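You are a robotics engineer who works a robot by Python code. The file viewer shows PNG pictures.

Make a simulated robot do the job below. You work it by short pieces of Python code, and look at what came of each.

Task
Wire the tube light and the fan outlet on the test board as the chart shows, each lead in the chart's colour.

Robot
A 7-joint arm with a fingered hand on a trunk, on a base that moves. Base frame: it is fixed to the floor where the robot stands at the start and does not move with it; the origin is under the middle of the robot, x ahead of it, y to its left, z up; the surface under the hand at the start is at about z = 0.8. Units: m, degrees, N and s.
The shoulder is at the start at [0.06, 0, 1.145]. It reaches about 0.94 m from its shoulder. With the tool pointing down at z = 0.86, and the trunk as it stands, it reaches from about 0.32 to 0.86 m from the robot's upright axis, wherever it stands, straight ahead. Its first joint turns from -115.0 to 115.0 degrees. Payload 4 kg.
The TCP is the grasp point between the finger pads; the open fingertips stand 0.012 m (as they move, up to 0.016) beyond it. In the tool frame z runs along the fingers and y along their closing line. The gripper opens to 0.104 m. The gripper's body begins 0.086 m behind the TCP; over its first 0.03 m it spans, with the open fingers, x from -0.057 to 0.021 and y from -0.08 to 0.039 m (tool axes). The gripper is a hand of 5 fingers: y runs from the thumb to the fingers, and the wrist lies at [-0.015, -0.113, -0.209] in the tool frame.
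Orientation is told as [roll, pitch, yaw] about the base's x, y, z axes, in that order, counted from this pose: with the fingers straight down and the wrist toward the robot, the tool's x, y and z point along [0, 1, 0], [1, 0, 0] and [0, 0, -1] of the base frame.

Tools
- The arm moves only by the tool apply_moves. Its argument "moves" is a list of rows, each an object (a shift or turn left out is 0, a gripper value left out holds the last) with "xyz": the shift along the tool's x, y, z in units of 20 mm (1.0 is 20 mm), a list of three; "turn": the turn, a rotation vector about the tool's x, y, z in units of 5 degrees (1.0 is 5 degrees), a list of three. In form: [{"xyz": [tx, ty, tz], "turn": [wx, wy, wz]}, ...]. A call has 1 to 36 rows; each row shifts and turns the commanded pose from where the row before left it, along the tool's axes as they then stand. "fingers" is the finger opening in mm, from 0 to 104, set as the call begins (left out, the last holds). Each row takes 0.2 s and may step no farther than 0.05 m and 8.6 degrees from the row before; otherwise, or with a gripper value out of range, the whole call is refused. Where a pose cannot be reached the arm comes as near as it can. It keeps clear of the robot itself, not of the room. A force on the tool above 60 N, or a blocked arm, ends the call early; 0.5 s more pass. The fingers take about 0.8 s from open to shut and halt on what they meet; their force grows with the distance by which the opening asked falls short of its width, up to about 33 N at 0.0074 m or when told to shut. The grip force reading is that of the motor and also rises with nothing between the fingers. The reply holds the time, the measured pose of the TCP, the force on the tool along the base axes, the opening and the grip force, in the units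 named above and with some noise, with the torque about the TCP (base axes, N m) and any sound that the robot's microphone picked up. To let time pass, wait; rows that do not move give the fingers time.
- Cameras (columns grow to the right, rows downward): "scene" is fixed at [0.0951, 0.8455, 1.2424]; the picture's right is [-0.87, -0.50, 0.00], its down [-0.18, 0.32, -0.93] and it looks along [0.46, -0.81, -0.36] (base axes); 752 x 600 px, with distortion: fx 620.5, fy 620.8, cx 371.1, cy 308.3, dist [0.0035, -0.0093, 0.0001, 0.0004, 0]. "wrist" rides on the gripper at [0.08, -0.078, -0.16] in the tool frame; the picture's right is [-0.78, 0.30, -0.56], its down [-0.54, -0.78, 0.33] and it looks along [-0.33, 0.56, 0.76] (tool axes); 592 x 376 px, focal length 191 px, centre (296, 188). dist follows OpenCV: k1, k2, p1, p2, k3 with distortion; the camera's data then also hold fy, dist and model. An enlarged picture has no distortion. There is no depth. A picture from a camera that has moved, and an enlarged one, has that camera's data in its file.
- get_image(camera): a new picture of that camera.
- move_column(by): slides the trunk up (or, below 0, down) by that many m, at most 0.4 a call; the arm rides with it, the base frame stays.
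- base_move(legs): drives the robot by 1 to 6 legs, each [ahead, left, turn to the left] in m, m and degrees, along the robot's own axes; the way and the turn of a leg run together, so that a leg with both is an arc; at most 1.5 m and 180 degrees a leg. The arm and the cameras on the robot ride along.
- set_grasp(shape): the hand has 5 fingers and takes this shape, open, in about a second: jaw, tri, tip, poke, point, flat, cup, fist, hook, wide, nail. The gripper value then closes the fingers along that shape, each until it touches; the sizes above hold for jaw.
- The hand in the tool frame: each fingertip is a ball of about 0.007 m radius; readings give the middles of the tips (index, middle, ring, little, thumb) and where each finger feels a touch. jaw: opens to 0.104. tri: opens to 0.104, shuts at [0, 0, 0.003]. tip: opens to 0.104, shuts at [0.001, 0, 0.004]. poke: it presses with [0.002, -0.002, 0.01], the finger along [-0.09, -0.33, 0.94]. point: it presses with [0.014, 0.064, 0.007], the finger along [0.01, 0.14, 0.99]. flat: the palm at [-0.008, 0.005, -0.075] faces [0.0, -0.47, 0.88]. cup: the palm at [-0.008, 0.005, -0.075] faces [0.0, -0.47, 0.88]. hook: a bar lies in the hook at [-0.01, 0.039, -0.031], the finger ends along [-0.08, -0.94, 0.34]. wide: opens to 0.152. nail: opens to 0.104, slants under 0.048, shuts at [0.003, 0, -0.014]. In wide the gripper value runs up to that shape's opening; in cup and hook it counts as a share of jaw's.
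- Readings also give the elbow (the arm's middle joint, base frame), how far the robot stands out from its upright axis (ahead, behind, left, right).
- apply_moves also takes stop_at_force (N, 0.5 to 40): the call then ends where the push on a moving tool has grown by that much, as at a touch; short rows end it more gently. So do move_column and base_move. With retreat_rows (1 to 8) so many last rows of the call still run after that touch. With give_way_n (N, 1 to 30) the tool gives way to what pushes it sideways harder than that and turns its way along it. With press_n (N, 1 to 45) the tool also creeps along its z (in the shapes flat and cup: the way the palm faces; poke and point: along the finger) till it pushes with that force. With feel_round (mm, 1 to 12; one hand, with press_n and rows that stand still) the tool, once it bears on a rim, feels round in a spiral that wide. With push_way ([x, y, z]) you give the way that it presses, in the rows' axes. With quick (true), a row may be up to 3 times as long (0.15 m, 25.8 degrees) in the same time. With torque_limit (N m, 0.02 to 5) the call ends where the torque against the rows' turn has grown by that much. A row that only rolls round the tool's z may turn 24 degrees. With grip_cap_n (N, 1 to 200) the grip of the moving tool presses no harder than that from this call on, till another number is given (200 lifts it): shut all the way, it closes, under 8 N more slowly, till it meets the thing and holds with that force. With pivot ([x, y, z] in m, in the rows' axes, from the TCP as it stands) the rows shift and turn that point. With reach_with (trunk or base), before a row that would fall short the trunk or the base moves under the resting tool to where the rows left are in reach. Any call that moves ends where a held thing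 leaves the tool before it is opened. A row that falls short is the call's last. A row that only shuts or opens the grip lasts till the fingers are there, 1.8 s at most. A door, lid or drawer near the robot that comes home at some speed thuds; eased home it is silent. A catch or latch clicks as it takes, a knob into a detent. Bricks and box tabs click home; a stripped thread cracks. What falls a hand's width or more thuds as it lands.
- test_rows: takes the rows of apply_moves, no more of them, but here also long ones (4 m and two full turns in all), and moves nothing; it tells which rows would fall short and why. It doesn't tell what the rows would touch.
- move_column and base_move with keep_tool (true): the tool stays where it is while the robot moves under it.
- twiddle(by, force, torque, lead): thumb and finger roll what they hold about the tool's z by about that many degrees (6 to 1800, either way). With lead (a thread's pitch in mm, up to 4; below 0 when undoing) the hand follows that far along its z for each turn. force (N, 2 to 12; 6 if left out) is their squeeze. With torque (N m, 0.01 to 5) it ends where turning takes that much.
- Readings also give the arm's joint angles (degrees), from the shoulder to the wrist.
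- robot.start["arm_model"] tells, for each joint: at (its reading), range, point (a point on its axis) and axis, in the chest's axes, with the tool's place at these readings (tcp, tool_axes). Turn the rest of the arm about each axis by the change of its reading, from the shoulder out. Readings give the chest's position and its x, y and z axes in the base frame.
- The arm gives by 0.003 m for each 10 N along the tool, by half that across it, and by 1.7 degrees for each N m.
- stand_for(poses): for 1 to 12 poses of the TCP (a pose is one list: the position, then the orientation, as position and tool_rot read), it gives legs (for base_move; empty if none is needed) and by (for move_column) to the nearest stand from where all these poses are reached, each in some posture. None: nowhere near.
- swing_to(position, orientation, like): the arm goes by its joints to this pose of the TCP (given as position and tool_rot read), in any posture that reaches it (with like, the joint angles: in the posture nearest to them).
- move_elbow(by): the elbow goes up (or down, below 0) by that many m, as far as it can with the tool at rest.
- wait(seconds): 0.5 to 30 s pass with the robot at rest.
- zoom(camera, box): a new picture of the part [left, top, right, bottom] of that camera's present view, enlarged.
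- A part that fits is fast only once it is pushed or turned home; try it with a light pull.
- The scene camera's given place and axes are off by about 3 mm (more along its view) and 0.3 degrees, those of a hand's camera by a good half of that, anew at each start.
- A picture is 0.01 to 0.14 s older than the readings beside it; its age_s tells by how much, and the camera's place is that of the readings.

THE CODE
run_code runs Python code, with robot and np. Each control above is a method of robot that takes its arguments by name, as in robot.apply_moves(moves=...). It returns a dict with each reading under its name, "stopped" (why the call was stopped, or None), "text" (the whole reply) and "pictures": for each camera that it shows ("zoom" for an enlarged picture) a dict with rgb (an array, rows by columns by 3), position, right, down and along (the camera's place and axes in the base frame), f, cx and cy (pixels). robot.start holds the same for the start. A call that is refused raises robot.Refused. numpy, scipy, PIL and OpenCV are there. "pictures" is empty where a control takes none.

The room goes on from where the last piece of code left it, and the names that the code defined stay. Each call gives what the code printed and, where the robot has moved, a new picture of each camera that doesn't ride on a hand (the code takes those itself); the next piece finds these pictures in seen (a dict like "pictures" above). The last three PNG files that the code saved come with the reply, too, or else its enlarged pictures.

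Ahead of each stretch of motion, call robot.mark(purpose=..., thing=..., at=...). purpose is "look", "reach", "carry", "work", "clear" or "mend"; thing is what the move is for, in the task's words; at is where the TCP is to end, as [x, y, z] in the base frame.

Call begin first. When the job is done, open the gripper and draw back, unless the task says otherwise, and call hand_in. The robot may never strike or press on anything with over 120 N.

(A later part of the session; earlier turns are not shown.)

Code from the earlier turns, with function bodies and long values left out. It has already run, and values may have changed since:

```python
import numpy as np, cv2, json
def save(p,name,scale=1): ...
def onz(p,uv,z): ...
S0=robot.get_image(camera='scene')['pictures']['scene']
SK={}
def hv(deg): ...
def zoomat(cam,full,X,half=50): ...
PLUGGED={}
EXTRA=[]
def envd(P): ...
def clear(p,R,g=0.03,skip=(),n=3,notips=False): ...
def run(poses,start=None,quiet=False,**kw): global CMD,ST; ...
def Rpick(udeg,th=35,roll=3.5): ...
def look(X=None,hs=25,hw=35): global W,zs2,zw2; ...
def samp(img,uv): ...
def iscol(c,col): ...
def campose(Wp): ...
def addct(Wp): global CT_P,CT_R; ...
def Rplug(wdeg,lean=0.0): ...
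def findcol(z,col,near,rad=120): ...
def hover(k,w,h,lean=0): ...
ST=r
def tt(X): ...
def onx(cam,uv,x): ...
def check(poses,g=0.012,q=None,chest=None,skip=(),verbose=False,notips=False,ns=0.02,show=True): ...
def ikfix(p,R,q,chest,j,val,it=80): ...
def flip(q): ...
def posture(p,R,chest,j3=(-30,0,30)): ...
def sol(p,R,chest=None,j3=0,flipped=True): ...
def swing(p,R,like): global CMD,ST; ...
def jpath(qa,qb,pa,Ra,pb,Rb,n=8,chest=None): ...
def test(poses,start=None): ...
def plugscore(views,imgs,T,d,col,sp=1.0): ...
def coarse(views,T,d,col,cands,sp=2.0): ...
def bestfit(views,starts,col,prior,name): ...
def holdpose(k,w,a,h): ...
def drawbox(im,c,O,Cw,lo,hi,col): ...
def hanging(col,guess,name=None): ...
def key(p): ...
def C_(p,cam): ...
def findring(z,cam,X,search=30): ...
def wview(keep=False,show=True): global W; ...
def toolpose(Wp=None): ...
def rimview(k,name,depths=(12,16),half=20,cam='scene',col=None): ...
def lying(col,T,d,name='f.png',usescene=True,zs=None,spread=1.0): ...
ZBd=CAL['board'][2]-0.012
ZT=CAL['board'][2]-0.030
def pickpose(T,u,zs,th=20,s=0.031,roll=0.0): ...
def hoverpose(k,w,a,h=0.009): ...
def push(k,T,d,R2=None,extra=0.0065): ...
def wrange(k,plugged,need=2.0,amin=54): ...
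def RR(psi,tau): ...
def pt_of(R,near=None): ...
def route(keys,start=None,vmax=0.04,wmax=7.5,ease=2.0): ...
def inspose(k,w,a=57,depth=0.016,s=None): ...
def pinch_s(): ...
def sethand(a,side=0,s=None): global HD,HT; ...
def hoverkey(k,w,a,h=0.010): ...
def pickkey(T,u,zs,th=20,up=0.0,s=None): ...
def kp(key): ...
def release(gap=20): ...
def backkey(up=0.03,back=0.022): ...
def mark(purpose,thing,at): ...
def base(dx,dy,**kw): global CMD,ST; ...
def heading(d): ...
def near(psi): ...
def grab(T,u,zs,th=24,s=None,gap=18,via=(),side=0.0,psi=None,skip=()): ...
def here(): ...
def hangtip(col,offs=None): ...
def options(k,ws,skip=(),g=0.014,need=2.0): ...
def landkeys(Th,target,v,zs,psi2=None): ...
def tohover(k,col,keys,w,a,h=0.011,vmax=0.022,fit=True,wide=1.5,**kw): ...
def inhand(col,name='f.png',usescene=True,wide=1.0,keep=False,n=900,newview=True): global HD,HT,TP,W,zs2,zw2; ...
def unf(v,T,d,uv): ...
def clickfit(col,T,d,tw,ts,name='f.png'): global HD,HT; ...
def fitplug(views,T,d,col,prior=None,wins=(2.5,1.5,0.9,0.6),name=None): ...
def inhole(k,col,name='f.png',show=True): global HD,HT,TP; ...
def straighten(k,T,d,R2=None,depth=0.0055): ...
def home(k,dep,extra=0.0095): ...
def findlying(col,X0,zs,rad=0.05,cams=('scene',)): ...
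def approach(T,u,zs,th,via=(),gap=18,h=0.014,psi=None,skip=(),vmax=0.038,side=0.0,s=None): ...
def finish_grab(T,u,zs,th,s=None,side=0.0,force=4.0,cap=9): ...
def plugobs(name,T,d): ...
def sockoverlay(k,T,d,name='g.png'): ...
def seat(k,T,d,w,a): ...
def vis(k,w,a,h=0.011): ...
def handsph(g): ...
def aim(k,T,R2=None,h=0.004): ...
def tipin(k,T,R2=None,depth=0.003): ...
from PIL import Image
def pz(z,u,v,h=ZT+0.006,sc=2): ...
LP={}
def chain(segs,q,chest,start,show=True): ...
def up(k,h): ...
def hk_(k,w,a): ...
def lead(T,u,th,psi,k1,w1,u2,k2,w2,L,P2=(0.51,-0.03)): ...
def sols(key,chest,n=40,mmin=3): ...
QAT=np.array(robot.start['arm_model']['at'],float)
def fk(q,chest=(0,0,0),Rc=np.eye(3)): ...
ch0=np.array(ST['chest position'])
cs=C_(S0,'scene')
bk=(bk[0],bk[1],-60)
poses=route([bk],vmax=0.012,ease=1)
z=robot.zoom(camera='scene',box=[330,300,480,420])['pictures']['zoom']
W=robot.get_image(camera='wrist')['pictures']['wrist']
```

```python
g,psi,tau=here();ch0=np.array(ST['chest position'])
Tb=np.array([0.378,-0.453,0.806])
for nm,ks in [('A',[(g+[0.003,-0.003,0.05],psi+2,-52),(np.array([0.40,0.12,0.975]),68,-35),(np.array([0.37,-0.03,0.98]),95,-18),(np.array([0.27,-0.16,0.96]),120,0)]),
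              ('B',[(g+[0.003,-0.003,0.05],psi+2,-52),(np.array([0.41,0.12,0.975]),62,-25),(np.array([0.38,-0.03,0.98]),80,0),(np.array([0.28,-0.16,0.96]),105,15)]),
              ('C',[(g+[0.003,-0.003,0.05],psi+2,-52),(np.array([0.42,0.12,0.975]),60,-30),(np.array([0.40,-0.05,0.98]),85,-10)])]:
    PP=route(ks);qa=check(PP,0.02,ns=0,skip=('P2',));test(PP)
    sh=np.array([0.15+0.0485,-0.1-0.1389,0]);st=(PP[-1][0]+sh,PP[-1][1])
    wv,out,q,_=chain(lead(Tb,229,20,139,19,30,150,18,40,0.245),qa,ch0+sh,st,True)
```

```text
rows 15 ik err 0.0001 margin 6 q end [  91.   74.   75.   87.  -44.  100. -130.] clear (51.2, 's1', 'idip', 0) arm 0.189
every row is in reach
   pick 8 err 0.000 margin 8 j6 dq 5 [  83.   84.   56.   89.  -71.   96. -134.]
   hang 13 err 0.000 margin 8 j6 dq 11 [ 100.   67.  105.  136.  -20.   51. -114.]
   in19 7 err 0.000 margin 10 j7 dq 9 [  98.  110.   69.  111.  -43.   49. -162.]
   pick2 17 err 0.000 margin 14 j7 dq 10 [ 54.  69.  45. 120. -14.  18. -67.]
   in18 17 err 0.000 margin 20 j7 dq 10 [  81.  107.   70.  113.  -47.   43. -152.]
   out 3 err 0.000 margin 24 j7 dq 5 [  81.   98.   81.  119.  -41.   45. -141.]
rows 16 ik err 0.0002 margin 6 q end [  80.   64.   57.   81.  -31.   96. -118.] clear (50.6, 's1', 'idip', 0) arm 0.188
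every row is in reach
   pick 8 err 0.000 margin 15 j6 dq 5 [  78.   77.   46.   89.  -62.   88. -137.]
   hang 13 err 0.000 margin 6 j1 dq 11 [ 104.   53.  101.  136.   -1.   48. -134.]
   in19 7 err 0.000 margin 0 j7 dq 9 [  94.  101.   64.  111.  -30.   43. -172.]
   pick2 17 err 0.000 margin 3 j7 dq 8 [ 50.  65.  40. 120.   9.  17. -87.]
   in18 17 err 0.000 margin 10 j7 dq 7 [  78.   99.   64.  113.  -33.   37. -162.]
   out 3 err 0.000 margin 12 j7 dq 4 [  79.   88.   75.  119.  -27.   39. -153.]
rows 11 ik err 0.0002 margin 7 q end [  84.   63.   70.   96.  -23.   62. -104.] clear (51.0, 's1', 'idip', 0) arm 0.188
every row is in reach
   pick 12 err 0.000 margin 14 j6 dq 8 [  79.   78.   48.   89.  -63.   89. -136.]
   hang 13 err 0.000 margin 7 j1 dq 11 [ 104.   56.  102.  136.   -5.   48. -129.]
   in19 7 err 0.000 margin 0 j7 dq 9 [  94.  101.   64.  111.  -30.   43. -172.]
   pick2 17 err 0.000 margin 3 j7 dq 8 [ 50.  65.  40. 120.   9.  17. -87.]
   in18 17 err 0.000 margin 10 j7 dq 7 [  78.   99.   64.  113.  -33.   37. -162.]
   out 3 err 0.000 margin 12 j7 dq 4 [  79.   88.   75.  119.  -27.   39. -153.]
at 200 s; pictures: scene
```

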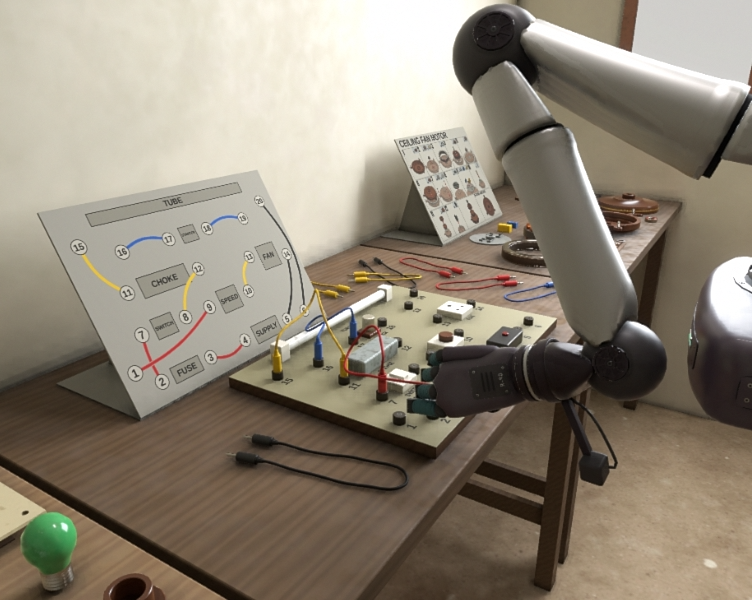

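```python
def lead(T,u,th,psi,k1,w1,u2,k2,w2,L,P2=(0.51,-0.03),mid=None):
    pk=pickkey(T,u,ZT,th);pk=(pk[0],psi,th);h1=hk_(k1,w1,65);h2=hk_(k2,w2,60)
    hang=(np.r_[np.array(P2)-0.05*hv(w1)[:2],ZBd+L+0.01],h1[1],-38);p2=(np.r_[P2,0.826],u2-90,20)
    m=[] if mid is None else [((pk[0]+hang[0])/2*[1,1,0]+[0,0,hang[0][2]],(psi+hang[1])/2,mid)]
    return [('pick',[up(pk,0.12),pk]),('hang',[up(pk,0.12)]+m+[hang]),('in%d'%k1,[up(h1,0.05),h1]),('pick2',[up(h1,0.07),up(p2,0.08),p2]),('in%d'%k2,[up(p2,0.06),up(h2,0.05),h2]),('out',[up(h2,0.1)])]
ks=[(g+[0.003,-0.003,0.05],psi+2,-52),(np.array([0.40,0.12,0.975]),68,-35),(np.array([0.385,-0.03,0.98]),95,-18),(np.array([0.32,-0.17,0.955]),122,2)]
PP=route(ks);qa=check(PP,0.02,ns=0,skip=('P2',));test(PP)
for bx in(0.04,0.08):
    sh=np.array([bx+0.0485,-0.1-0.1389,0]);st=(PP[-1][0]+sh,PP[-1][1]);print(bx)
    wv,out,q,_=chain(lead(Tb,229,20,139,19,30,150,18,40,0.245)+lead(LP['yR2n'][0],38,20,-52,12,60,150,8,60,0.235,mid=0),qa,ch0+sh,st,True)
    print(min(clear(PP[-1][0]+sh*s,PP[-1][1],0.02,n=1)[0] for s in np.linspace(0,1,10)))
```

```text
rows 16 ik err 0.0002 margin 6 q end [  81.   75.   72.   76.  -45.  103. -131.] clear (50.5, 's1', 'idip', 0) arm 0.188
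every row is in reach
0.04
   pick 7 err 0.000 margin 5 j6 dq 4 [  67.   88.   57.   69.  -65.  101. -137.]
   hang 13 err 0.000 margin 3 j6 dq 11 [  80.   70.   97.  119.  -28.   52. -111.]
   in19 7 err 0.000 margin 13 j7 dq 9 [  79.  113.   80.   94.  -43.   51. -159.]
   pick2 17 err 0.000 margin 17 j7 dq 11 [ 47.  75.  51. 100. -19.  31. -58.]
   in18 17 err 0.000 margin 20 j7 dq 10 [  65.  110.   80.   93.  -44.   50. -152.]
   out 3 err 0.000 margin 23 j7 dq 4 [  66.  100.   87.   99.  -40.   51. -142.]
   pick 28 err 0.373 margin 0 j6 dq 43 [   5.   71.  -13.   74. -135.    4. -172.]
   hang 30 err 0.816 margin 0 j7 dq 14 [   9.   81.   69.   13. -164. -115. -172.]
   in12 7 err 0.959 margin 0 j5 dq 5 [   3.   77.   59.   32. -164. -112. -172.]
   pick2 20 err 0.940 margin 0 j5 dq 7 [  36.   82.   51.   65. -164.  -72. -172.]
   in8 18 err 0.917 margin 0 j5 dq 7 [  -5.   73.   68.   40. -164. -115. -172.]
   out 3 err 0.899 margin 0 j5 dq 8 [   0.   71.   85.   39. -164. -115. -172.]
(124.6, 's6', 'ttip')
0.08
   pick 7 err 0.000 margin 7 j6 dq 5 [  73.   86.   56.   77.  -67.   99. -135.]
   hang 13 err 0.000 margin 5 j6 dq 11 [  87.   69.   99.  125.  -25.   51. -112.]
   in19 7 err 0.000 margin 13 j7 dq 9 [  86.  112.   76.  100.  -43.   50. -159.]
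   pick2 17 err 0.000 margin 16 j7 dq 11 [ 50.  73.  49. 107. -17.  26. -61.]
   in18 17 err 0.000 margin 20 j7 dq 10 [  71.  109.   76.  101.  -45.   47. -152.]
   out 3 err 0.000 margin 24 j7 dq 4 [  71.   99.   85.  107.  -40.   48. -142.]
   pick 28 err 0.331 margin 0 j6 dq 46 [  11.   66.   -4.   83. -143.   12. -172.]
   hang 30 err 0.803 margin 0 j7 dq 12 [  10.   82.   82.   16. -164. -115. -172.]
   in12 7 err 0.956 margin 0 j5 dq 6 [   3.   79.   65.   33. -164. -115. -172.]
   pick2 20 err 0.935 margin 0 j5 dq 15 [  41.   82.   53.   72. -164.  -70. -172.]
   in8 18 err 0.916 margin 0 j5 dq 10 [  -4.   76.   76.   41. -164. -115. -172.]
   out 3 err 0.896 margin 0 j5 dq 10 [   1.   75.   96.   41. -164. -115. -172.]
(124.6, 's6', 'ttip')
at 200 s; pictures: scene
```

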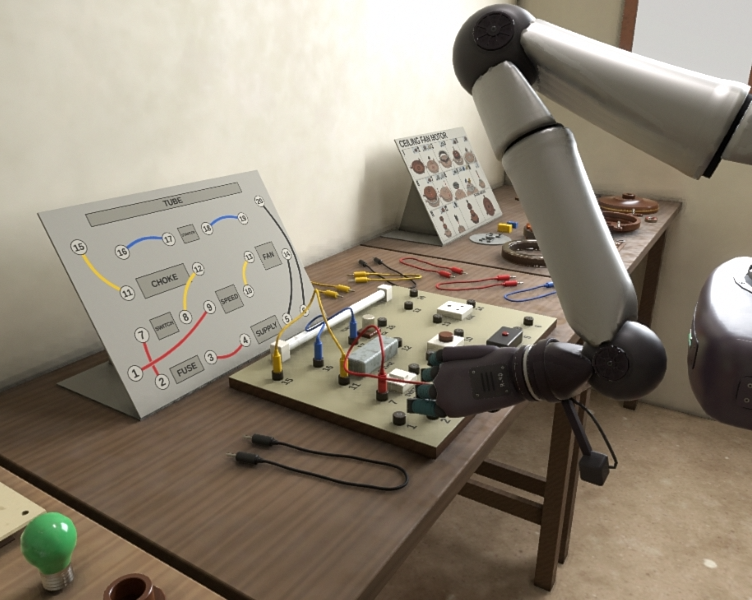

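```python
def withmid(segs,X,psi,tau=0): segs[0]=(segs[0][0],[(np.array(X),psi,tau)]+segs[0][1]);return segs
for bx in(0.08,0.125):
    sh=np.array([bx+0.0485,-0.1-0.1389,0]);st=(PP[-1][0]+sh,PP[-1][1]);print(bx)
    segs=lead(Tb,229,20,139,19,30,150,18,40,0.245)
    wv,out,q,st2=chain(segs,qa,ch0+sh,st,True)
    print(' yR2->12,8');_,_,q2,st3=chain(withmid(lead(LP['yR2n'][0],38,20,-52,12,60,150,8,60,0.235,mid=0),[0.65,-0.13,0.96],50),q,ch0+sh,st2,True)
    print(' then yR1->13,10');chain(lead([0.745,-0.185],170,12,80,13,40,200,10,50,0.235),q2,ch0+sh,st3,True)
    print(' yR1->12,8');_,_,q2,st3=chain(lead([0.745,-0.185],170,12,80,12,60,150,8,60,0.235),q,ch0+sh,st2,True)
    print(' then yR2->13,10');chain(withmid(lead(LP['yR2n'][0],38,20,-52,13,20,200,10,50,0.235,mid=0),[0.65,-0.13,0.96],50),q2,ch0+sh,st3,True)
```

```text
0.08
   pick 7 err 0.000 margin 7 j6 dq 5 [  73.   86.   56.   77.  -67.   99. -135.]
   hang 13 err 0.000 margin 5 j6 dq 11 [  87.   69.   99.  125.  -25.   51. -112.]
   in19 7 err 0.000 margin 13 j7 dq 9 [  86.  112.   76.  100.  -43.   50. -159.]
   pick2 17 err 0.000 margin 16 j7 dq 11 [ 50.  73.  49. 107. -17.  26. -61.]
   in18 17 err 0.000 margin 20 j7 dq 10 [  71.  109.   76.  101.  -45.   47. -152.]
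   out 3 err 0.000 margin 24 j7 dq 4 [  71.   99.   85.  107.  -40.   48. -142.]
 yR2->12,8
   pick 29 err 0.000 margin 37 j7 dq 9 [  6.  67. -11.  83.  23. -10.  28.]
   hang 30 err 0.000 margin 30 j7 dq 9 [  73.   67.   88.  107.  -17.   76. -142.]
   in12 7 err 0.000 margin 1 j7 dq 7 [  63.  104.   69.  101.  -31.   53. -171.]
   pick2 20 err 0.000 margin 4 j7 dq 7 [ 44.  68.  41. 107.   4.  25. -78.]
   in8 18 err 0.000 margin 15 j7 dq 7 [  58.  102.   65.  115.  -39.   36. -157.]
   out 3 err 0.000 margin 18 j7 dq 5 [  59.   91.   77.  122.  -33.   38. -147.]
 then yR1->13,10
   pick 16 err 0.222 margin 0 j4 dq 32 [   9.  109.   52.    2.  -15.  108. -100.]
   hang 13 err 0.177 margin 0 j4 dq 24 [  83.   61.   90.  120.  -12.   56. -133.]
   in13 6 err 0.000 margin 0 j7 dq 10 [  88.  102.   65.  109.  -31.   49. -172.]
   pick2 15 err 0.000 margin 3 j7 dq 8 [ 31.  74.  44.  88. -17.  62. -92.]
   in10 14 err 0.000 margin 3 j7 dq 8 [  85.   97.   62.  116.  -33.   49. -169.]
   out 3 err 0.000 margin 5 j7 dq 5 [  87.   88.   75.  123.  -25.   52. -161.]
 yR1->12,8
   pick 15 err 0.211 margin 0 j4 dq 25 [   8.  107.   64.    2.  -28.  106. -103.]
   hang 15 err 0.171 margin 0 j4 dq 24 [  73.   76.   94.  107.  -25.   79. -133.]
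   in12 7 err 0.000 margin 8 j7 dq 7 [  66.  111.   74.  101.  -41.   58. -164.]
   pick2 20 err 0.000 margin 11 j7 dq 9 [ 49.  72.  48. 107. -14.  25. -63.]
   in8 18 err 0.000 margin 23 j7 dq 9 [  61.  108.   69.  115.  -51.   42. -149.]
   out 3 err 0.000 margin 27 j7 dq 5 [  61.   99.   81.  122.  -44.   43. -138.]
 then yR2->13,10
   pick 31 err 0.000 margin 30 j4 dq 9 [  6.  67. -11.  83.  22. -10.  29.]
   hang 26 err 0.000 margin 20 j4 dq 8 [  91.   56.   95.  132.  -14.   36. -116.]
   in13 6 err 0.000 margin 11 j7 dq 12 [  96.  104.   60.  121.  -40.   26. -161.]
   pick2 15 err 0.000 margin 14 j7 dq 8 [ 31.  74.  45.  88. -18.  62. -92.]
   in10 14 err 0.000 margin 3 j7 dq 8 [  85.   98.   62.  116.  -34.   50. -169.]
   out 3 err 0.000 margin 6 j7 dq 5 [  87.   88.   75.  123.  -26.   52. -160.]
0.125
   pick 7 err 0.000 margin 9 j6 dq 5 [  79.   84.   56.   85.  -69.   96. -134.]
   hang 13 err 0.000 margin 8 j6 dq 11 [  96.   67.  102.  133.  -21.   50. -114.]
   in19 7 err 0.000 margin 11 j7 dq 9 [  93.  110.   71.  108.  -42.   48. -161.]
   pick2 17 err 0.000 margin 14 j7 dq 10 [ 52.  70.  46. 116. -13.  20. -66.]
   in18 17 err 0.000 margin 20 j7 dq 9 [  78.  108.   72.  109.  -46.   44. -152.]
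   out 3 err 0.000 margin 23 j7 dq 4 [  77.   98.   82.  115.  -40.   46. -142.]
 yR2->12,8
   pick 29 err 0.000 margin 34 j4 dq 9 [ 16.  63.   1.  93.  29. -19.  12.]
   hang 30 err 0.000 margin 24 j7 dq 8 [  80.   60.   87.  116.  -10.   73. -148.]
   in12 7 err 0.000 margin 0 j7 dq 7 [  69.  102.   65.  110.  -32.   49. -172.]
   pick2 20 err 0.000 margin 3 j7 dq 7 [ 48.  66.  41. 116.   7.  20. -84.]
   in8 18 err 0.000 margin 15 j7 dq 7 [  61.  100.   60.  123.  -41.   31. -157.]
   out 3 err 0.000 margin 18 j7 dq 6 [  63.   89.   74.  130.  -34.   33. -147.]
 then yR1->13,10
   pick 16 err 0.000 margin 23 j4 dq 17 [ 28.  94.  47.  26. -14.  82. -94.]
   hang 13 err 0.000 margin 20 j1 dq 14 [  92.   57.   93.  127.   -8.   55. -136.]
   in13 6 err 0.000 margin 0 j7 dq 10 [  95.  102.   62.  115.  -35.   50. -172.]
   pick2 15 err 0.000 margin 3 j7 dq 8 [ 34.  72.  45.  97. -19.  56. -91.]
   in10 14 err 0.000 margin 3 j7 dq 8 [  92.   97.   59.  123.  -38.   49. -169.]
   out 3 err 0.000 margin 5 j7 dq 6 [  94.   88.   74.  130.  -28.   52. -161.]
 yR1->12,8
   pick 15 err 0.000 margin 24 j4 dq 13 [ 30.  96.  59.  26. -26.  83. -92.]
   hang 15 err 0.000 margin 28 j4 dq 12 [  80.   74.   96.  116.  -23.   77. -134.]
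   in12 7 err 0.000 margin 8 j7 dq 7 [  71.  109.   69.  110.  -42.   54. -164.]
   pick2 20 err 0.000 margin 11 j7 dq 9 [ 52.  69.  45. 116. -11.  20. -68.]
   in8 18 err 0.000 margin 18 j4 dq 9 [  65.  107.   64.  123.  -53.   36. -148.]
   out 3 err 0.000 margin 22 j4 dq 6 [  64.   97.   78.  130.  -46.   38. -137.]
 then yR2->13,10
   pick 31 err 0.000 margin 22 j4 dq 8 [ 16.  63.   1.  93.  28. -19.  13.]
   hang 26 err 0.000 margin 9 j1 dq 8 [ 103.   49.   99.  139.    2.   36. -131.]
   in13 6 err 0.000 margin 0 j7 dq 12 [ 102.  100.   54.  126.  -32.   25. -172.]
   pick2 15 err 0.000 margin 3 j7 dq 8 [ 30.  68.  38.  97. -10.  55. -97.]
   in10 14 err 0.000 margin 0 j7 dq 8 [  90.   95.   58.  123.  -34.   48. -172.]
   out 3 err 0.000 margin 3 j7 dq 6 [  94.   85.   72.  130.  -25.   51. -164.]
at 200 s; pictures: none, as the robot has not moved
```

```python
ks=[(g+[0.003,-0.003,0.05],psi+2,-52),(np.array([0.40,0.12,0.975]),68,-35),(np.array([0.365,-0.03,0.98]),97,-18),(np.array([0.245,-0.17,0.935]),128,8)]
PP=route(ks);qa=check(PP,0.02,ns=0,skip=('P2',))
sh=np.array([0.135+0.0485,-0.1-0.1389,0]);print(min(clear(PP[-1][0]+sh*s,PP[-1][1],0.02,n=1)[0] for s in np.linspace(0,1,10)))
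mark('reach','second blue lead',PP[-1][0]+sh)
if test(PP):
    r=run(PP,fingers=18)
    if not r['stopped']: base(sh[0],sh[1])
W=robot.get_image(camera='wrist')['pictures']['wrist'];Image.fromarray(W['rgb']).resize((1184,752),Image.LANCZOS).save('b.png')
```

```text
rows 17 ik err 0.0002 margin 6 q end [  89.   73.   70.   89.  -51.  102. -133.] clear (50.6, 's1', 'idip', 0) arm 0.188
(118.2, 'board', 'ttip')
every row is in reach
t 204.5 pos [0.2452, -0.1707, 0.9237] rot [8.1, 0.0, 128.2] F [0.5, 0.3, 0.5] gap 0.0178 grip 0.0 q [87.4, 72.1, 67.3, 88.0, -49.4, 100.9, -134.2] stopped None
{"joints allow a turn about the tool's z of": [360.0, -50.0]}
  off mm [ 1.31   -1.3556 -0.763 ] deg [-0.06  0.08  0.2 ]
t 206.9 pos [0.4299, -0.4133, 0.9224] rot [8.1, -0.1, 128.2] F [-0.4, -1.2, 1.0] gap 0.0178 grip 0.0 q [87.4, 72.1, 67.3, 87.9, -49.3, 101.0, -134.2] stopped None
[0.1301, -0.0998, 0.0] [0.1365, -0.1036, 1.1455]
at 207 s; pictures: scene, b.png
```

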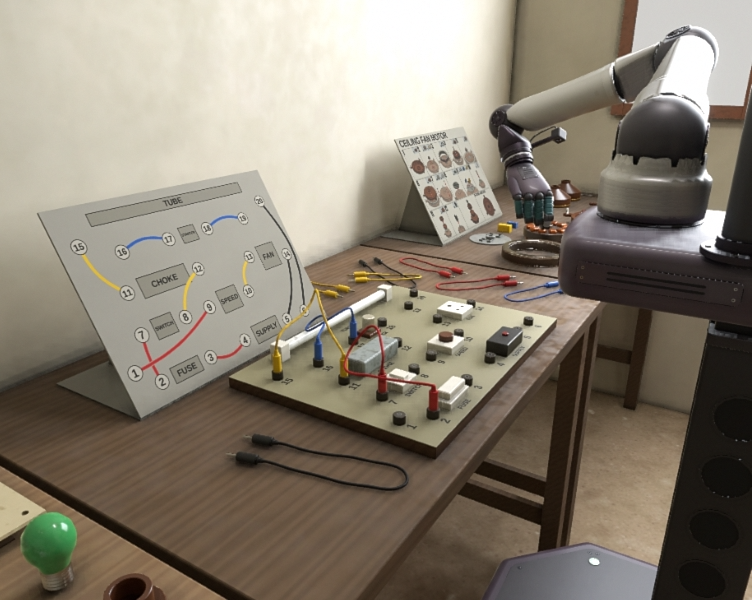

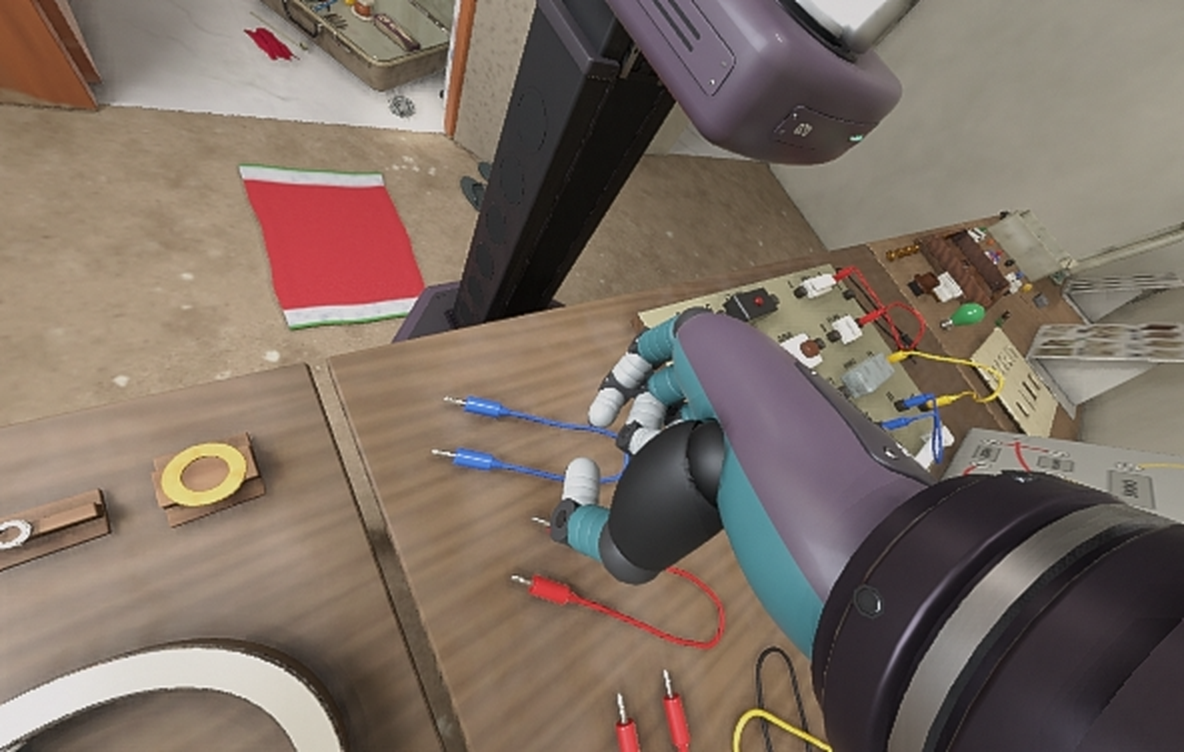

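```python
wview()
cw=C_(W,'wrist')
res={}
for nm,t,c in[('bBf',(433,452),(500,466)),('bBn',(444,399),(510,412))]:
    a_,b_=onz(cw,np.array(t)/2,0.806),onz(cw,np.array(c)/2,0.806);print(nm,a_,heading(a_-b_))
    res[nm]=lying('b',a_,a_-b_,name=nm+'.png',usescene=(nm=='bBf'),zs=ZT)
print(ST['chest axes'],ST['chest position'])
```

```text
rings [1, 3, 4, 8, 9, 12] corr [-0.31  0.24  0.15 -0.39 -0.72 -0.12] max res 0.4
bBf [ 0.3786 -0.4516  0.806 ] 231.82337650647094
scores [np.float64(50.9), np.float64(51.0), np.float64(50.5), np.float64(51.0), np.float64(50.9)]
tip [ 0.378  -0.4519  0.8065] u 232.6 slope 0.2 at30 [ 0.3962 -0.4281  0.8064]
bBn [ 0.3446 -0.4293  0.806 ] 235.58156261033452
scores [np.float64(37.3), np.float64(37.4), np.float64(37.4), np.float64(37.4), np.float64(37.3)]
tip [ 0.3444 -0.4289  0.8061] u 234.5 slope -0.0 at30 [ 0.3619 -0.4044  0.8061]
[[1.0, 0.0, -0.0008], [0.0001, 1.0, 0.0012], [0.0008, -0.0012, 1.0]] [0.1365, -0.1036, 1.1455]
at 207 s; pictures: bBf.png, bBn.png
```

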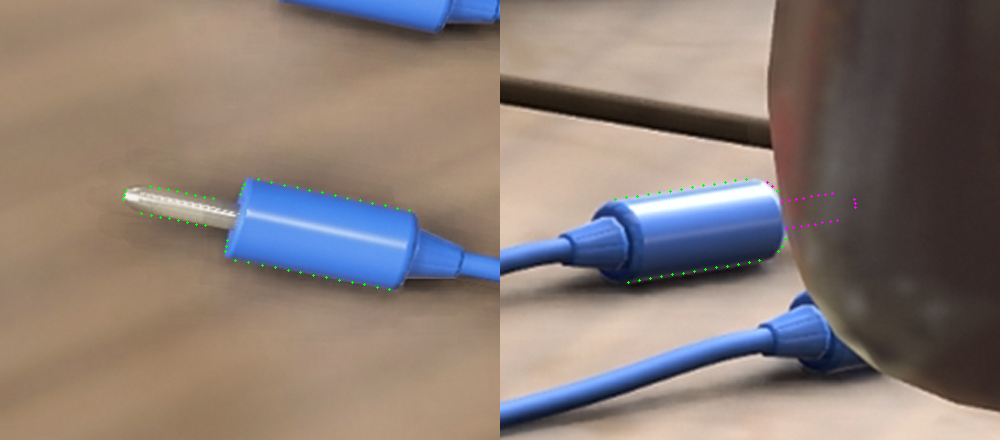

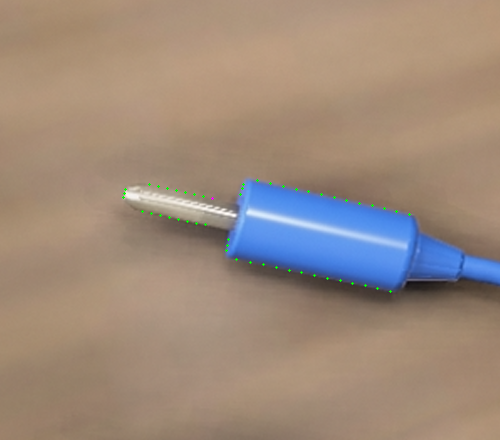

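```python
T1,d1=res['bBf'];plugobs('bBn',*res['bBn']);u=heading(d1)
print(clear(*kp(pickkey(T1,u,ZT,20,s=0.032)),0.018,n=4,skip=('table',)))
mark('reach','second blue lead, first plug',kp(pickkey(T1,u,ZT,20,s=0.032))[0])
r=approach(T1,u,ZT,20,side=-0.0015,s=0.032)
wview();T1,d1=lying('b',T1,d1,usescene=False,zs=ZT)
```

```text
[(-6.7, 'bBn', 'idip'), (26.9, 'rRnn', 'ldip'), (51.8, 'rRnf', 'tip'), (88.2, 'ring', 'tip')]
rows 6 ik err 0.0002 margin 14 q end [  80.   81.   54.   90.  -68.   95. -135.] clear (3.8, 'bBn', 'idip', 5) arm 0.134
every row is in reach
t 208.6 pos [0.3991, -0.427, 0.8074] rot [19.9, -0.1, 142.6] F [-0.3, 0.4, 1.2] gap 0.0178 grip 0.1 q [80.1, 80.1, 54.1, 89.9, -67.4, 94.9, -136.1] stopped None
{"joints allow a turn about the tool's z of": [120.0, -60.0]}
  off mm [ 2.1906  1.8479 -0.2081] deg [0.14 0.02 0.04]
rings [5, 6, 8, 10, 13] corr [-0.84 -0.24 -0.92  0.13  0.42 -0.87] max res 0.9
scores [np.float64(33.3), np.float64(33.3), np.float64(33.3), np.float64(33.3), np.float64(33.3)]
tip [ 0.378  -0.4514  0.8062] u 232.1 slope -0.1 at30 [ 0.3964 -0.4278  0.8062]
at 209 s; pictures: scene, f.png
```

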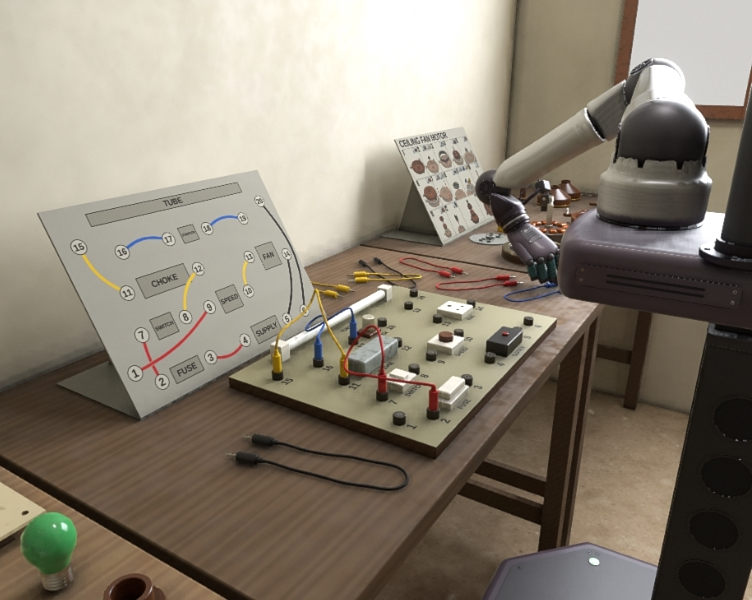

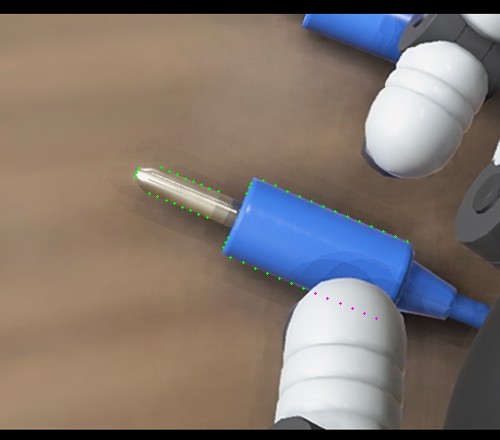

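```python
ok=finish_grab(T1,heading(d1),ZT,20,s=0.033,side=-0.0015,force=5);print(ok)
look(hs=35,hw=70)
```

```text
pads over surface 7.7 mm None None
gap 0.0064 grip 9.3 F [-0.1, 0.0, 1.6] touch [[0.0034, 0.004, -0.0127], None, None, None, [0.003, -0.0065, -0.0139]]
True
at 212 s; pictures: scene, z1.png, z2.png
```

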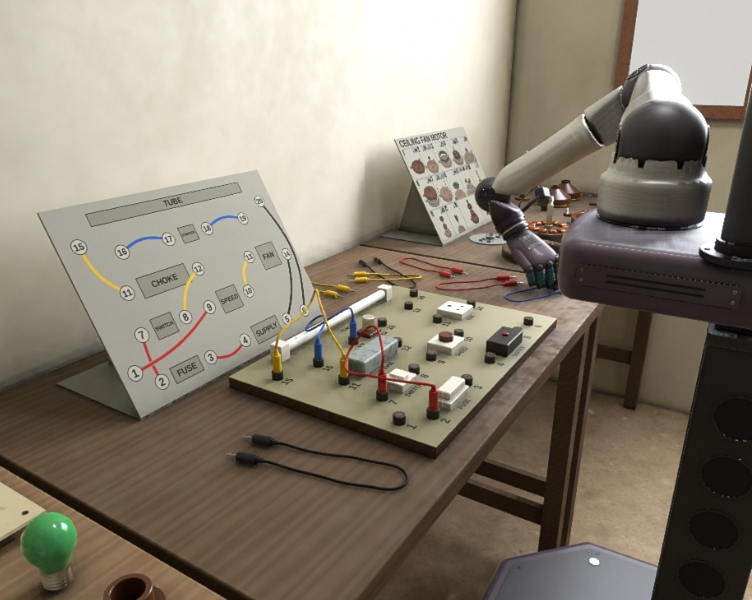

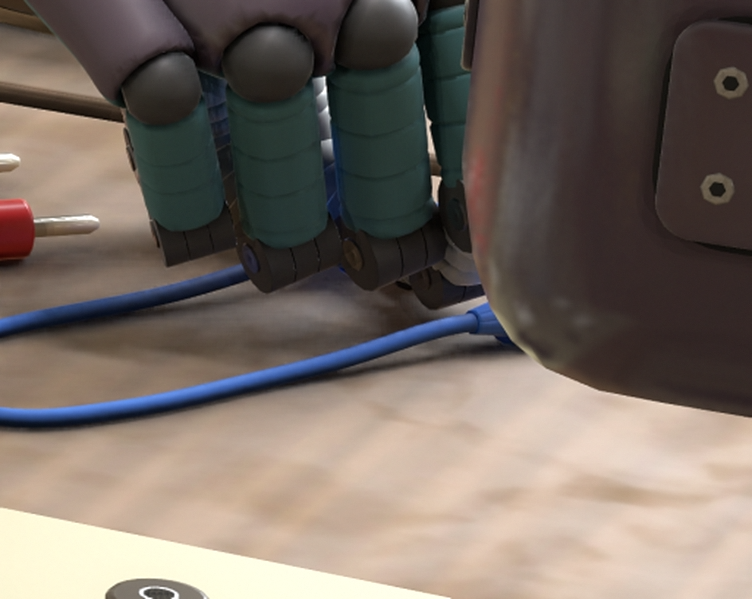

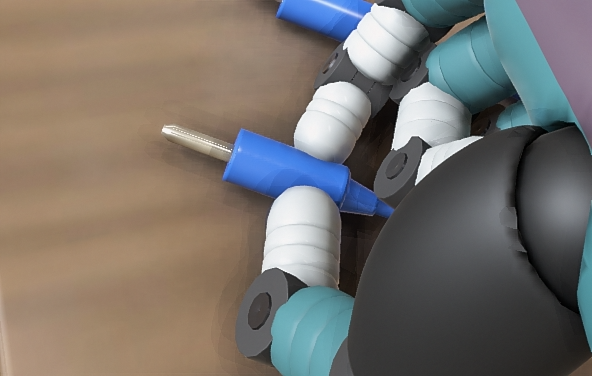

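```python
EXTRA[:]=[e for e in EXTRA if e[0]!='bBn']
def zonemap(xs,ys,us,plug={},zs=ZBd,ths=(12,22),name='m.png',need=1.0):
    old=dict(PLUGGED);PLUGGED.update(plug);S=handsph(0.018);tiles=[]
    G=np.stack(np.meshgrid(xs,ys,indexing='ij'),-1).reshape(-1,2)
    for u in us:
        best=np.full(len(G),-1.0)
        for th in ths:
            p,R=kp(pickkey(np.r_[0.033*hv(u)[:2],0],u,zs,th,s=0.033));Q=p+S[:,:3]@R.T
            body=np.array([np.r_[s*hv(u)[:2],zs+0.0065] for s in(-0.015,0,0.012,0.02,0.031)]);Q=np.vstack([Q,body]);rad=np.r_[S[:,3],[.003,.006,.006,.003,.002]]
            A=(Q[None]+np.c_[G,np.zeros(len(G))][:,None]).reshape(-1,3);D=envd(A)
            dm=np.min([v for k,v in D.items() if k not in(('board',) if zs==ZBd else('table',))],axis=0).reshape(len(G),-1)-rad
            best=np.maximum(best,dm.min(1))
        M=(best.reshape(len(xs),len(ys))*1000>need);from scipy.ndimage import distance_transform_edt as edt
        E=edt(np.pad(M,1))[1:-1,1:-1]*(xs[1]-xs[0]);i,j=np.unravel_index(E.argmax(),E.shape)
        print('u',u,'area cm2 %.0f'%(M.sum()*(xs[1]-xs[0])**2*1e4),'best (%.3f,%.3f) tol %.0f mm'%(xs[i],ys[j],E.max()*1000))
        im=np.zeros(M.shape+(3,),np.uint8)+60;im[M]=(80,220,80);im=cv2.resize(im[::-1,::-1],None,fx=6,fy=6,interpolation=0);st=xs[1]-xs[0]
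        for k in SK:
            c=(int((ys[-1]-SK[k][1])/st*6+3),int((xs[-1]-SK[k][0])/st*6+3));cv2.circle(im,c,int(.0085/st*6),(255,255,255),1);cv2.putText(im,str(k),(c[0]+8,c[1]),0,0.4,(255,255,0))
        cv2.putText(im,'u%d'%u,(3,14),0,0.5,(255,120,120),2);tiles.append(np.pad(im,((2,2),(2,2),(0,0))))
    PLUGGED.clear();PLUGGED.update(old)
    while len(tiles)%4: tiles.append(tiles[0]*0)
    Image.fromarray(np.vstack([np.hstack(tiles[i:i+4]) for i in range(0,len(tiles),4)])).save(name)
zonemap(np.arange(0.40,0.63,0.005),np.arange(-0.22,0.06,0.005),range(60,300,20),{19:'b'})
```

```text
u 60 area cm2 94 best (0.540,-0.050) tol 22 mm
u 80 area cm2 83 best (0.415,-0.205) tol 20 mm
u 100 area cm2 95 best (0.415,-0.205) tol 20 mm
u 120 area cm2 117 best (0.420,-0.200) tol 21 mm
u 140 area cm2 123 best (0.420,-0.200) tol 25 mm
u 160 area cm2 133 best (0.425,-0.145) tol 28 mm
u 180 area cm2 141 best (0.425,-0.195) tol 30 mm
u 200 area cm2 129 best (0.425,-0.195) tol 30 mm
u 220 area cm2 104 best (0.430,-0.200) tol 25 mm
u 240 area cm2 95 best (0.425,-0.205) tol 20 mm
u 260 area cm2 87 best (0.560,-0.065) tol 21 mm
u 280 area cm2 92 best (0.415,-0.205) tol 20 mm
at 212 s; pictures: m.png
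```

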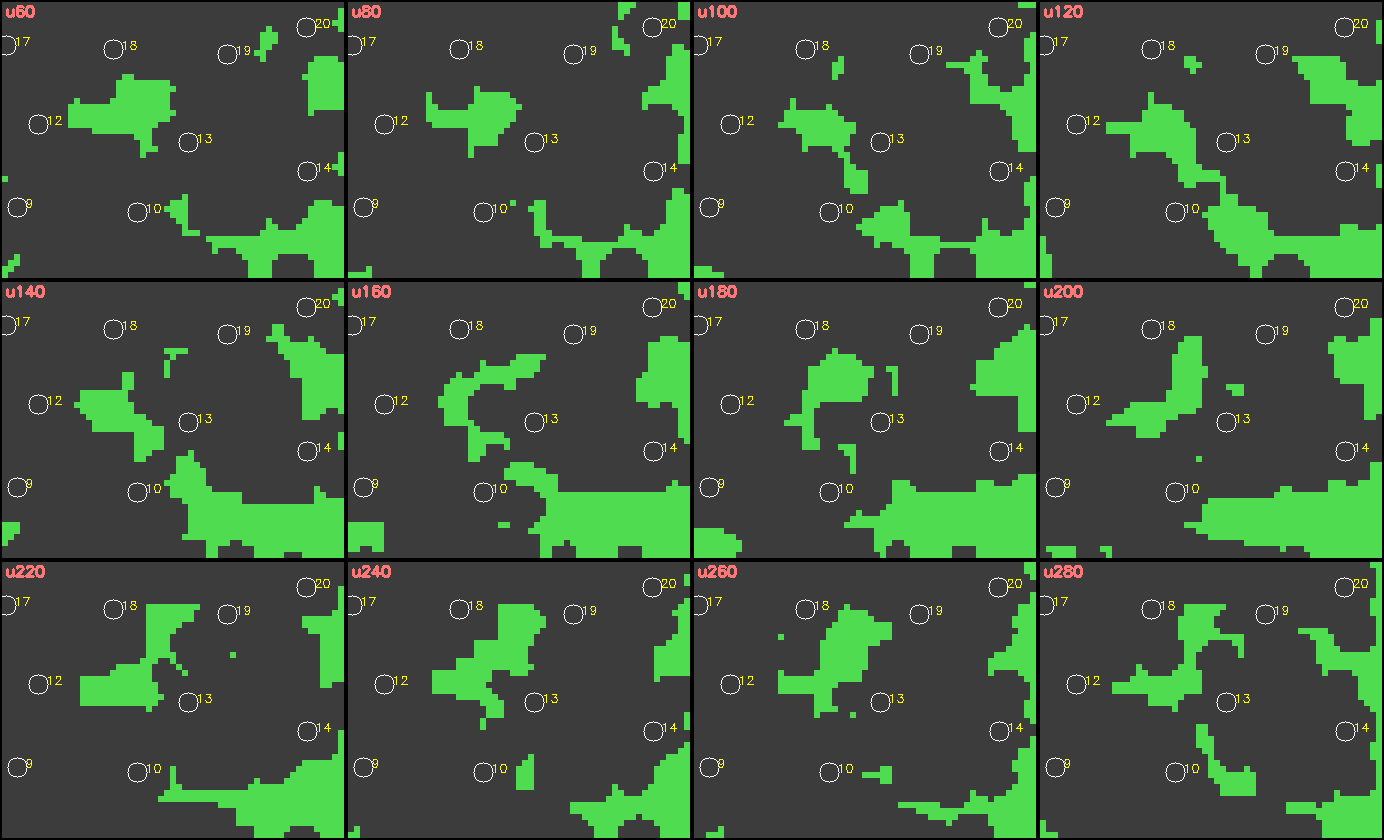

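```python
g,psi,tau=here()
ks=[(g+[0,0,0.03],psi,tau),(np.array([0.39,-0.42,0.95]),psi,3),(np.array([0.38,-0.405,1.075]),psi,-22),(np.array([0.425,-0.26,1.11]),psi,-32),(np.array([0.468,-0.05,1.10]),psi,-35)]
poses=route(ks,vmax=0.028,ease=3);q=check(poses,ns=0)
hk=hoverkey(19,30,66)
chain([('in',[(np.array([0.47,-0.05,1.07]),psi,-35),(np.array([0.51,-0.10,1.0]),psi-8,-40),up(hk,0.03),hk])],q,np.array(ST['chest position']),poses[-1])
mark('carry','second blue lead',poses[-1][0])
if test(poses):
    r=run(poses,grip_cap_n=11)
    Th=hangtip('b')
```

```text
rows 26 ik err 0.0001 margin 1 q end [  87.   53.   97.  122.   -4.   68. -138.] clear (4.3, 'table', 'ttip', 0) arm 0.127
   in 8 err 0.000 margin 0 j7 dq 9 [  90.  100.   66.  110.  -27.   42. -172.]
every row is in reach
t 218.0 pos [0.4697, -0.0428, 1.0925] rot [-34.8, -0.2, 142.4] F [0.3, -0.3, -1.0] gap 0.0053 grip 4.8 q [87.2, 52.6, 97.0, 122.1, -3.2, 67.7, -138.5] stopped None
{'touch': [[0.0027, 0.0039, -0.0107], None, None, None, [0.0036, -0.007, -0.0134]], "joints allow a turn about the tool's z of": [80.0, -120.0]}
  off mm [-1.5598  1.0663  0.5275] deg [-0.04  0.28  0.34]
hang guess [0.4887 0.0115 0.888 ] 17.0
scores [np.float64(49.3), np.float64(50.3)]
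hanging tip [0.4877 0.0102 0.8613] [-0.0832 -0.0222 -0.9963] from pinch [ 0.0197  0.0602 -0.2387]
at 218 s; pictures: scene, h.png
```

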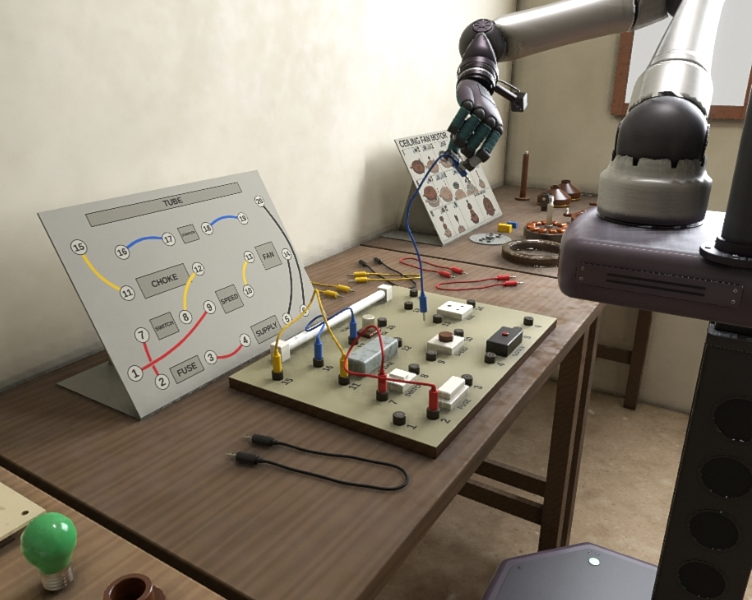

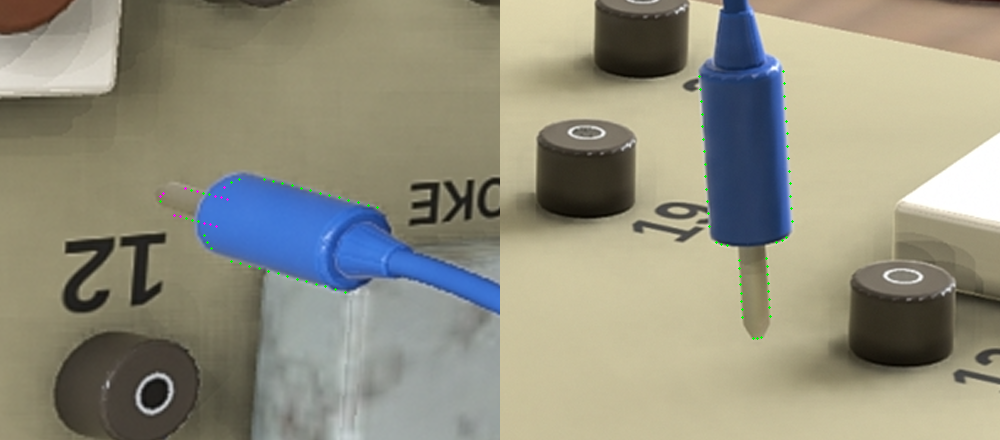

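```python
options(19,[5,15,25]);print([vis(19,w,66) for w in(5,15,25)])
w,a=15,66
lk=landkeys(Th,[0.506,-0.002],-65,ZBd,psi2=134);print(lk)
hk=hoverkey(19,w,a);mark('carry','blue plug for socket 19',kp(hk)[0])
check(route(lk+[up(hk,0.028),hk],vmax=0.022),ns=0)
```

```text
19 w 5 final a 63 (3.3, 'board', 'cam') tip-in a 68 (5.7, 'board', 'cam')
19 w 15 final a 69 (2.1, 'table', 'cam') tip-in a 74 (3.6, 'table', 'cam')
19 w 25 final a 69 (2.1, 'table', 'cam') tip-in a 74 (3.6, 'table', 'cam')
[(np.float64(8.8), 'ipip'), (np.float64(10.1), 'idip'), (np.float64(8.9), 'idip')]
[(array([ 0.485 , -0.0595,  1.0629]), np.float64(142.06272350334393), np.float64(-35.0)), (array([ 0.4956, -0.0821,  1.0369]), np.float64(142.06272350334393), np.float64(-35.0)), (array([ 0.5116, -0.1166,  0.9919]), 134, np.float64(-35.0))]
rows 16 ik err 0.0002 margin 2 q end [  95.  100.   61.  119.  -26.   22. -170.] clear (33.0, 'board', 'cam', 15) arm 0.106
at 218 s; pictures: none, as the robot has not moved
```

```python
w,a=14,66
T,d=tohover(19,'b',lk,w,a)
save(zoomat('scene',S0,[0.53,-0.04,0.83],half=60),'a.png')
```

```text
rows 16 ik err 0.0001 margin 3 q end [  95.  100.   61.  120.  -28.   21. -169.] clear (32.4, 'board', 'cam', 15) arm 0.106
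every row is in reach
t 222.0 pos [0.597, -0.1214, 0.8717] rot [-66.1, 0.1, 104.1] F [-0.3, -0.7, -0.7] gap 0.0054 grip 5.0 q [97.7, 103.7, 63.0, 119.8, -38.3, 23.6, -160.3] stopped None
{'touch': [[0.0037, 0.0038, -0.0108], None, None, None, [0.0022, -0.0072, -0.0136]], "joints allow a turn about the tool's z of": [10.0, -150.0]}
  off mm [-0.9232 -0.3955  1.1569] deg [-0.07 -0.12  0.1 ]
rings [10, 13, 14, 20] corr [-0.39  0.63  0.81 -0.46  0.05 -0.41] max res 0.3
scores [np.float64(38.5), np.float64(38.5), np.float64(38.5), np.float64(38.5), np.float64(38.5)]
a 75.8 side 1.7 s 36.2 axis off pinch [ 0.2  1.  -1. ]
tip-socket [-3.1108  2.0311  9.3921] [-0.1701 -0.0126 -0.9853]
at 223 s; pictures: scene, f.png, a.png
```

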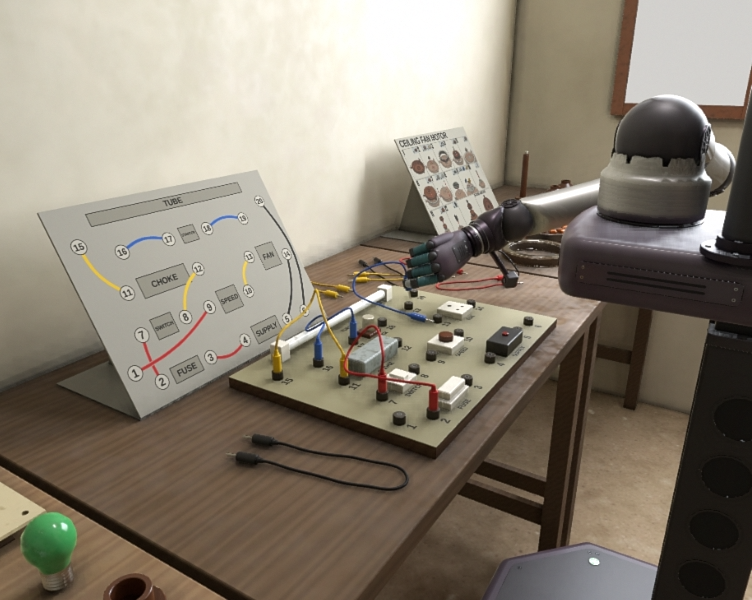

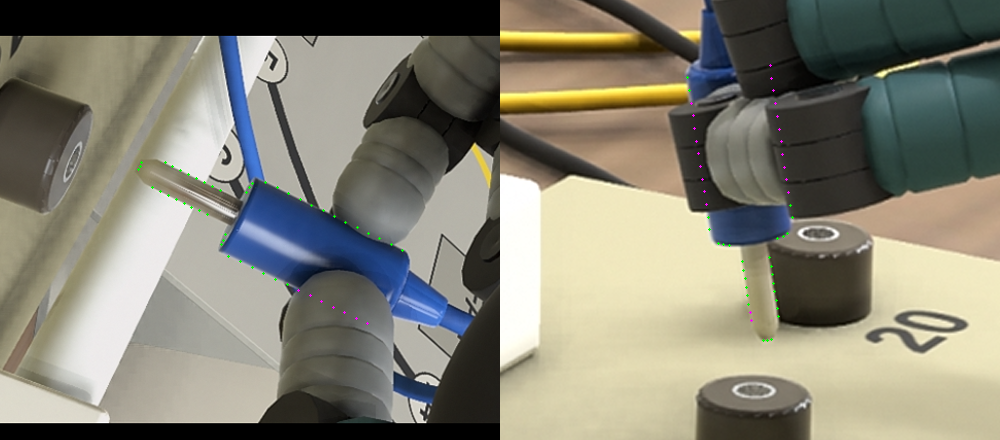

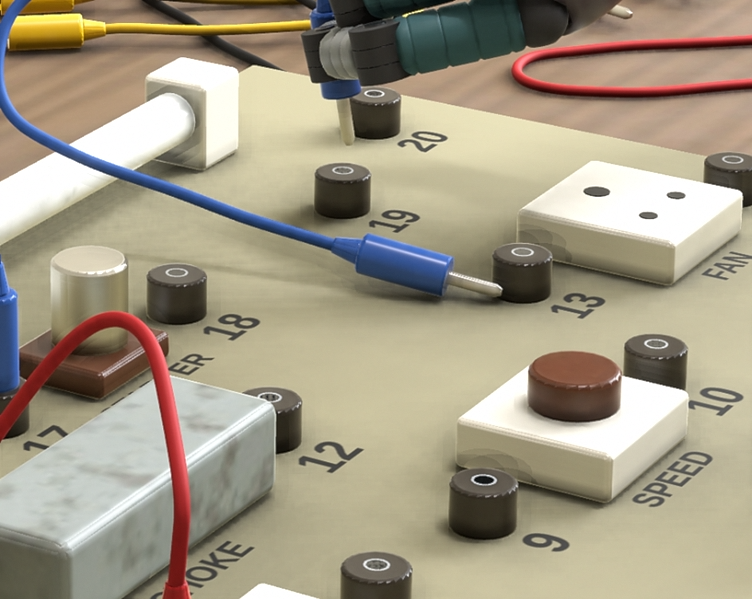

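```python
mark('work','blue plug into socket 19',inspose(19,w,a,s=pinch_s())[0])
r=tipin(19,T)
T,d=inhole(19,'b')
```

```text
t 224.3 pos [0.5989, -0.122, 0.8614] rot [-66.0, 0.1, 104.1] F [-0.2, 0.0, 0.0] gap 0.0054 grip 5.1 q [97.5, 105.2, 62.3, 118.2, -38.7, 24.2, -161.4] stopped None
{'touch': [[0.003, 0.0044, -0.0114], None, None, None, [0.0035, -0.0069, -0.0135]], "joints allow a turn about the tool's z of": [10.0, -150.0]}
  off mm [-1.8525  0.9858  2.0475] deg [-0.1  -0.02  0.1 ]
depth 1.6 lean [-0.164  0.007] a 75.0 s 36.1
at 225 s; pictures: scene, f.png
```

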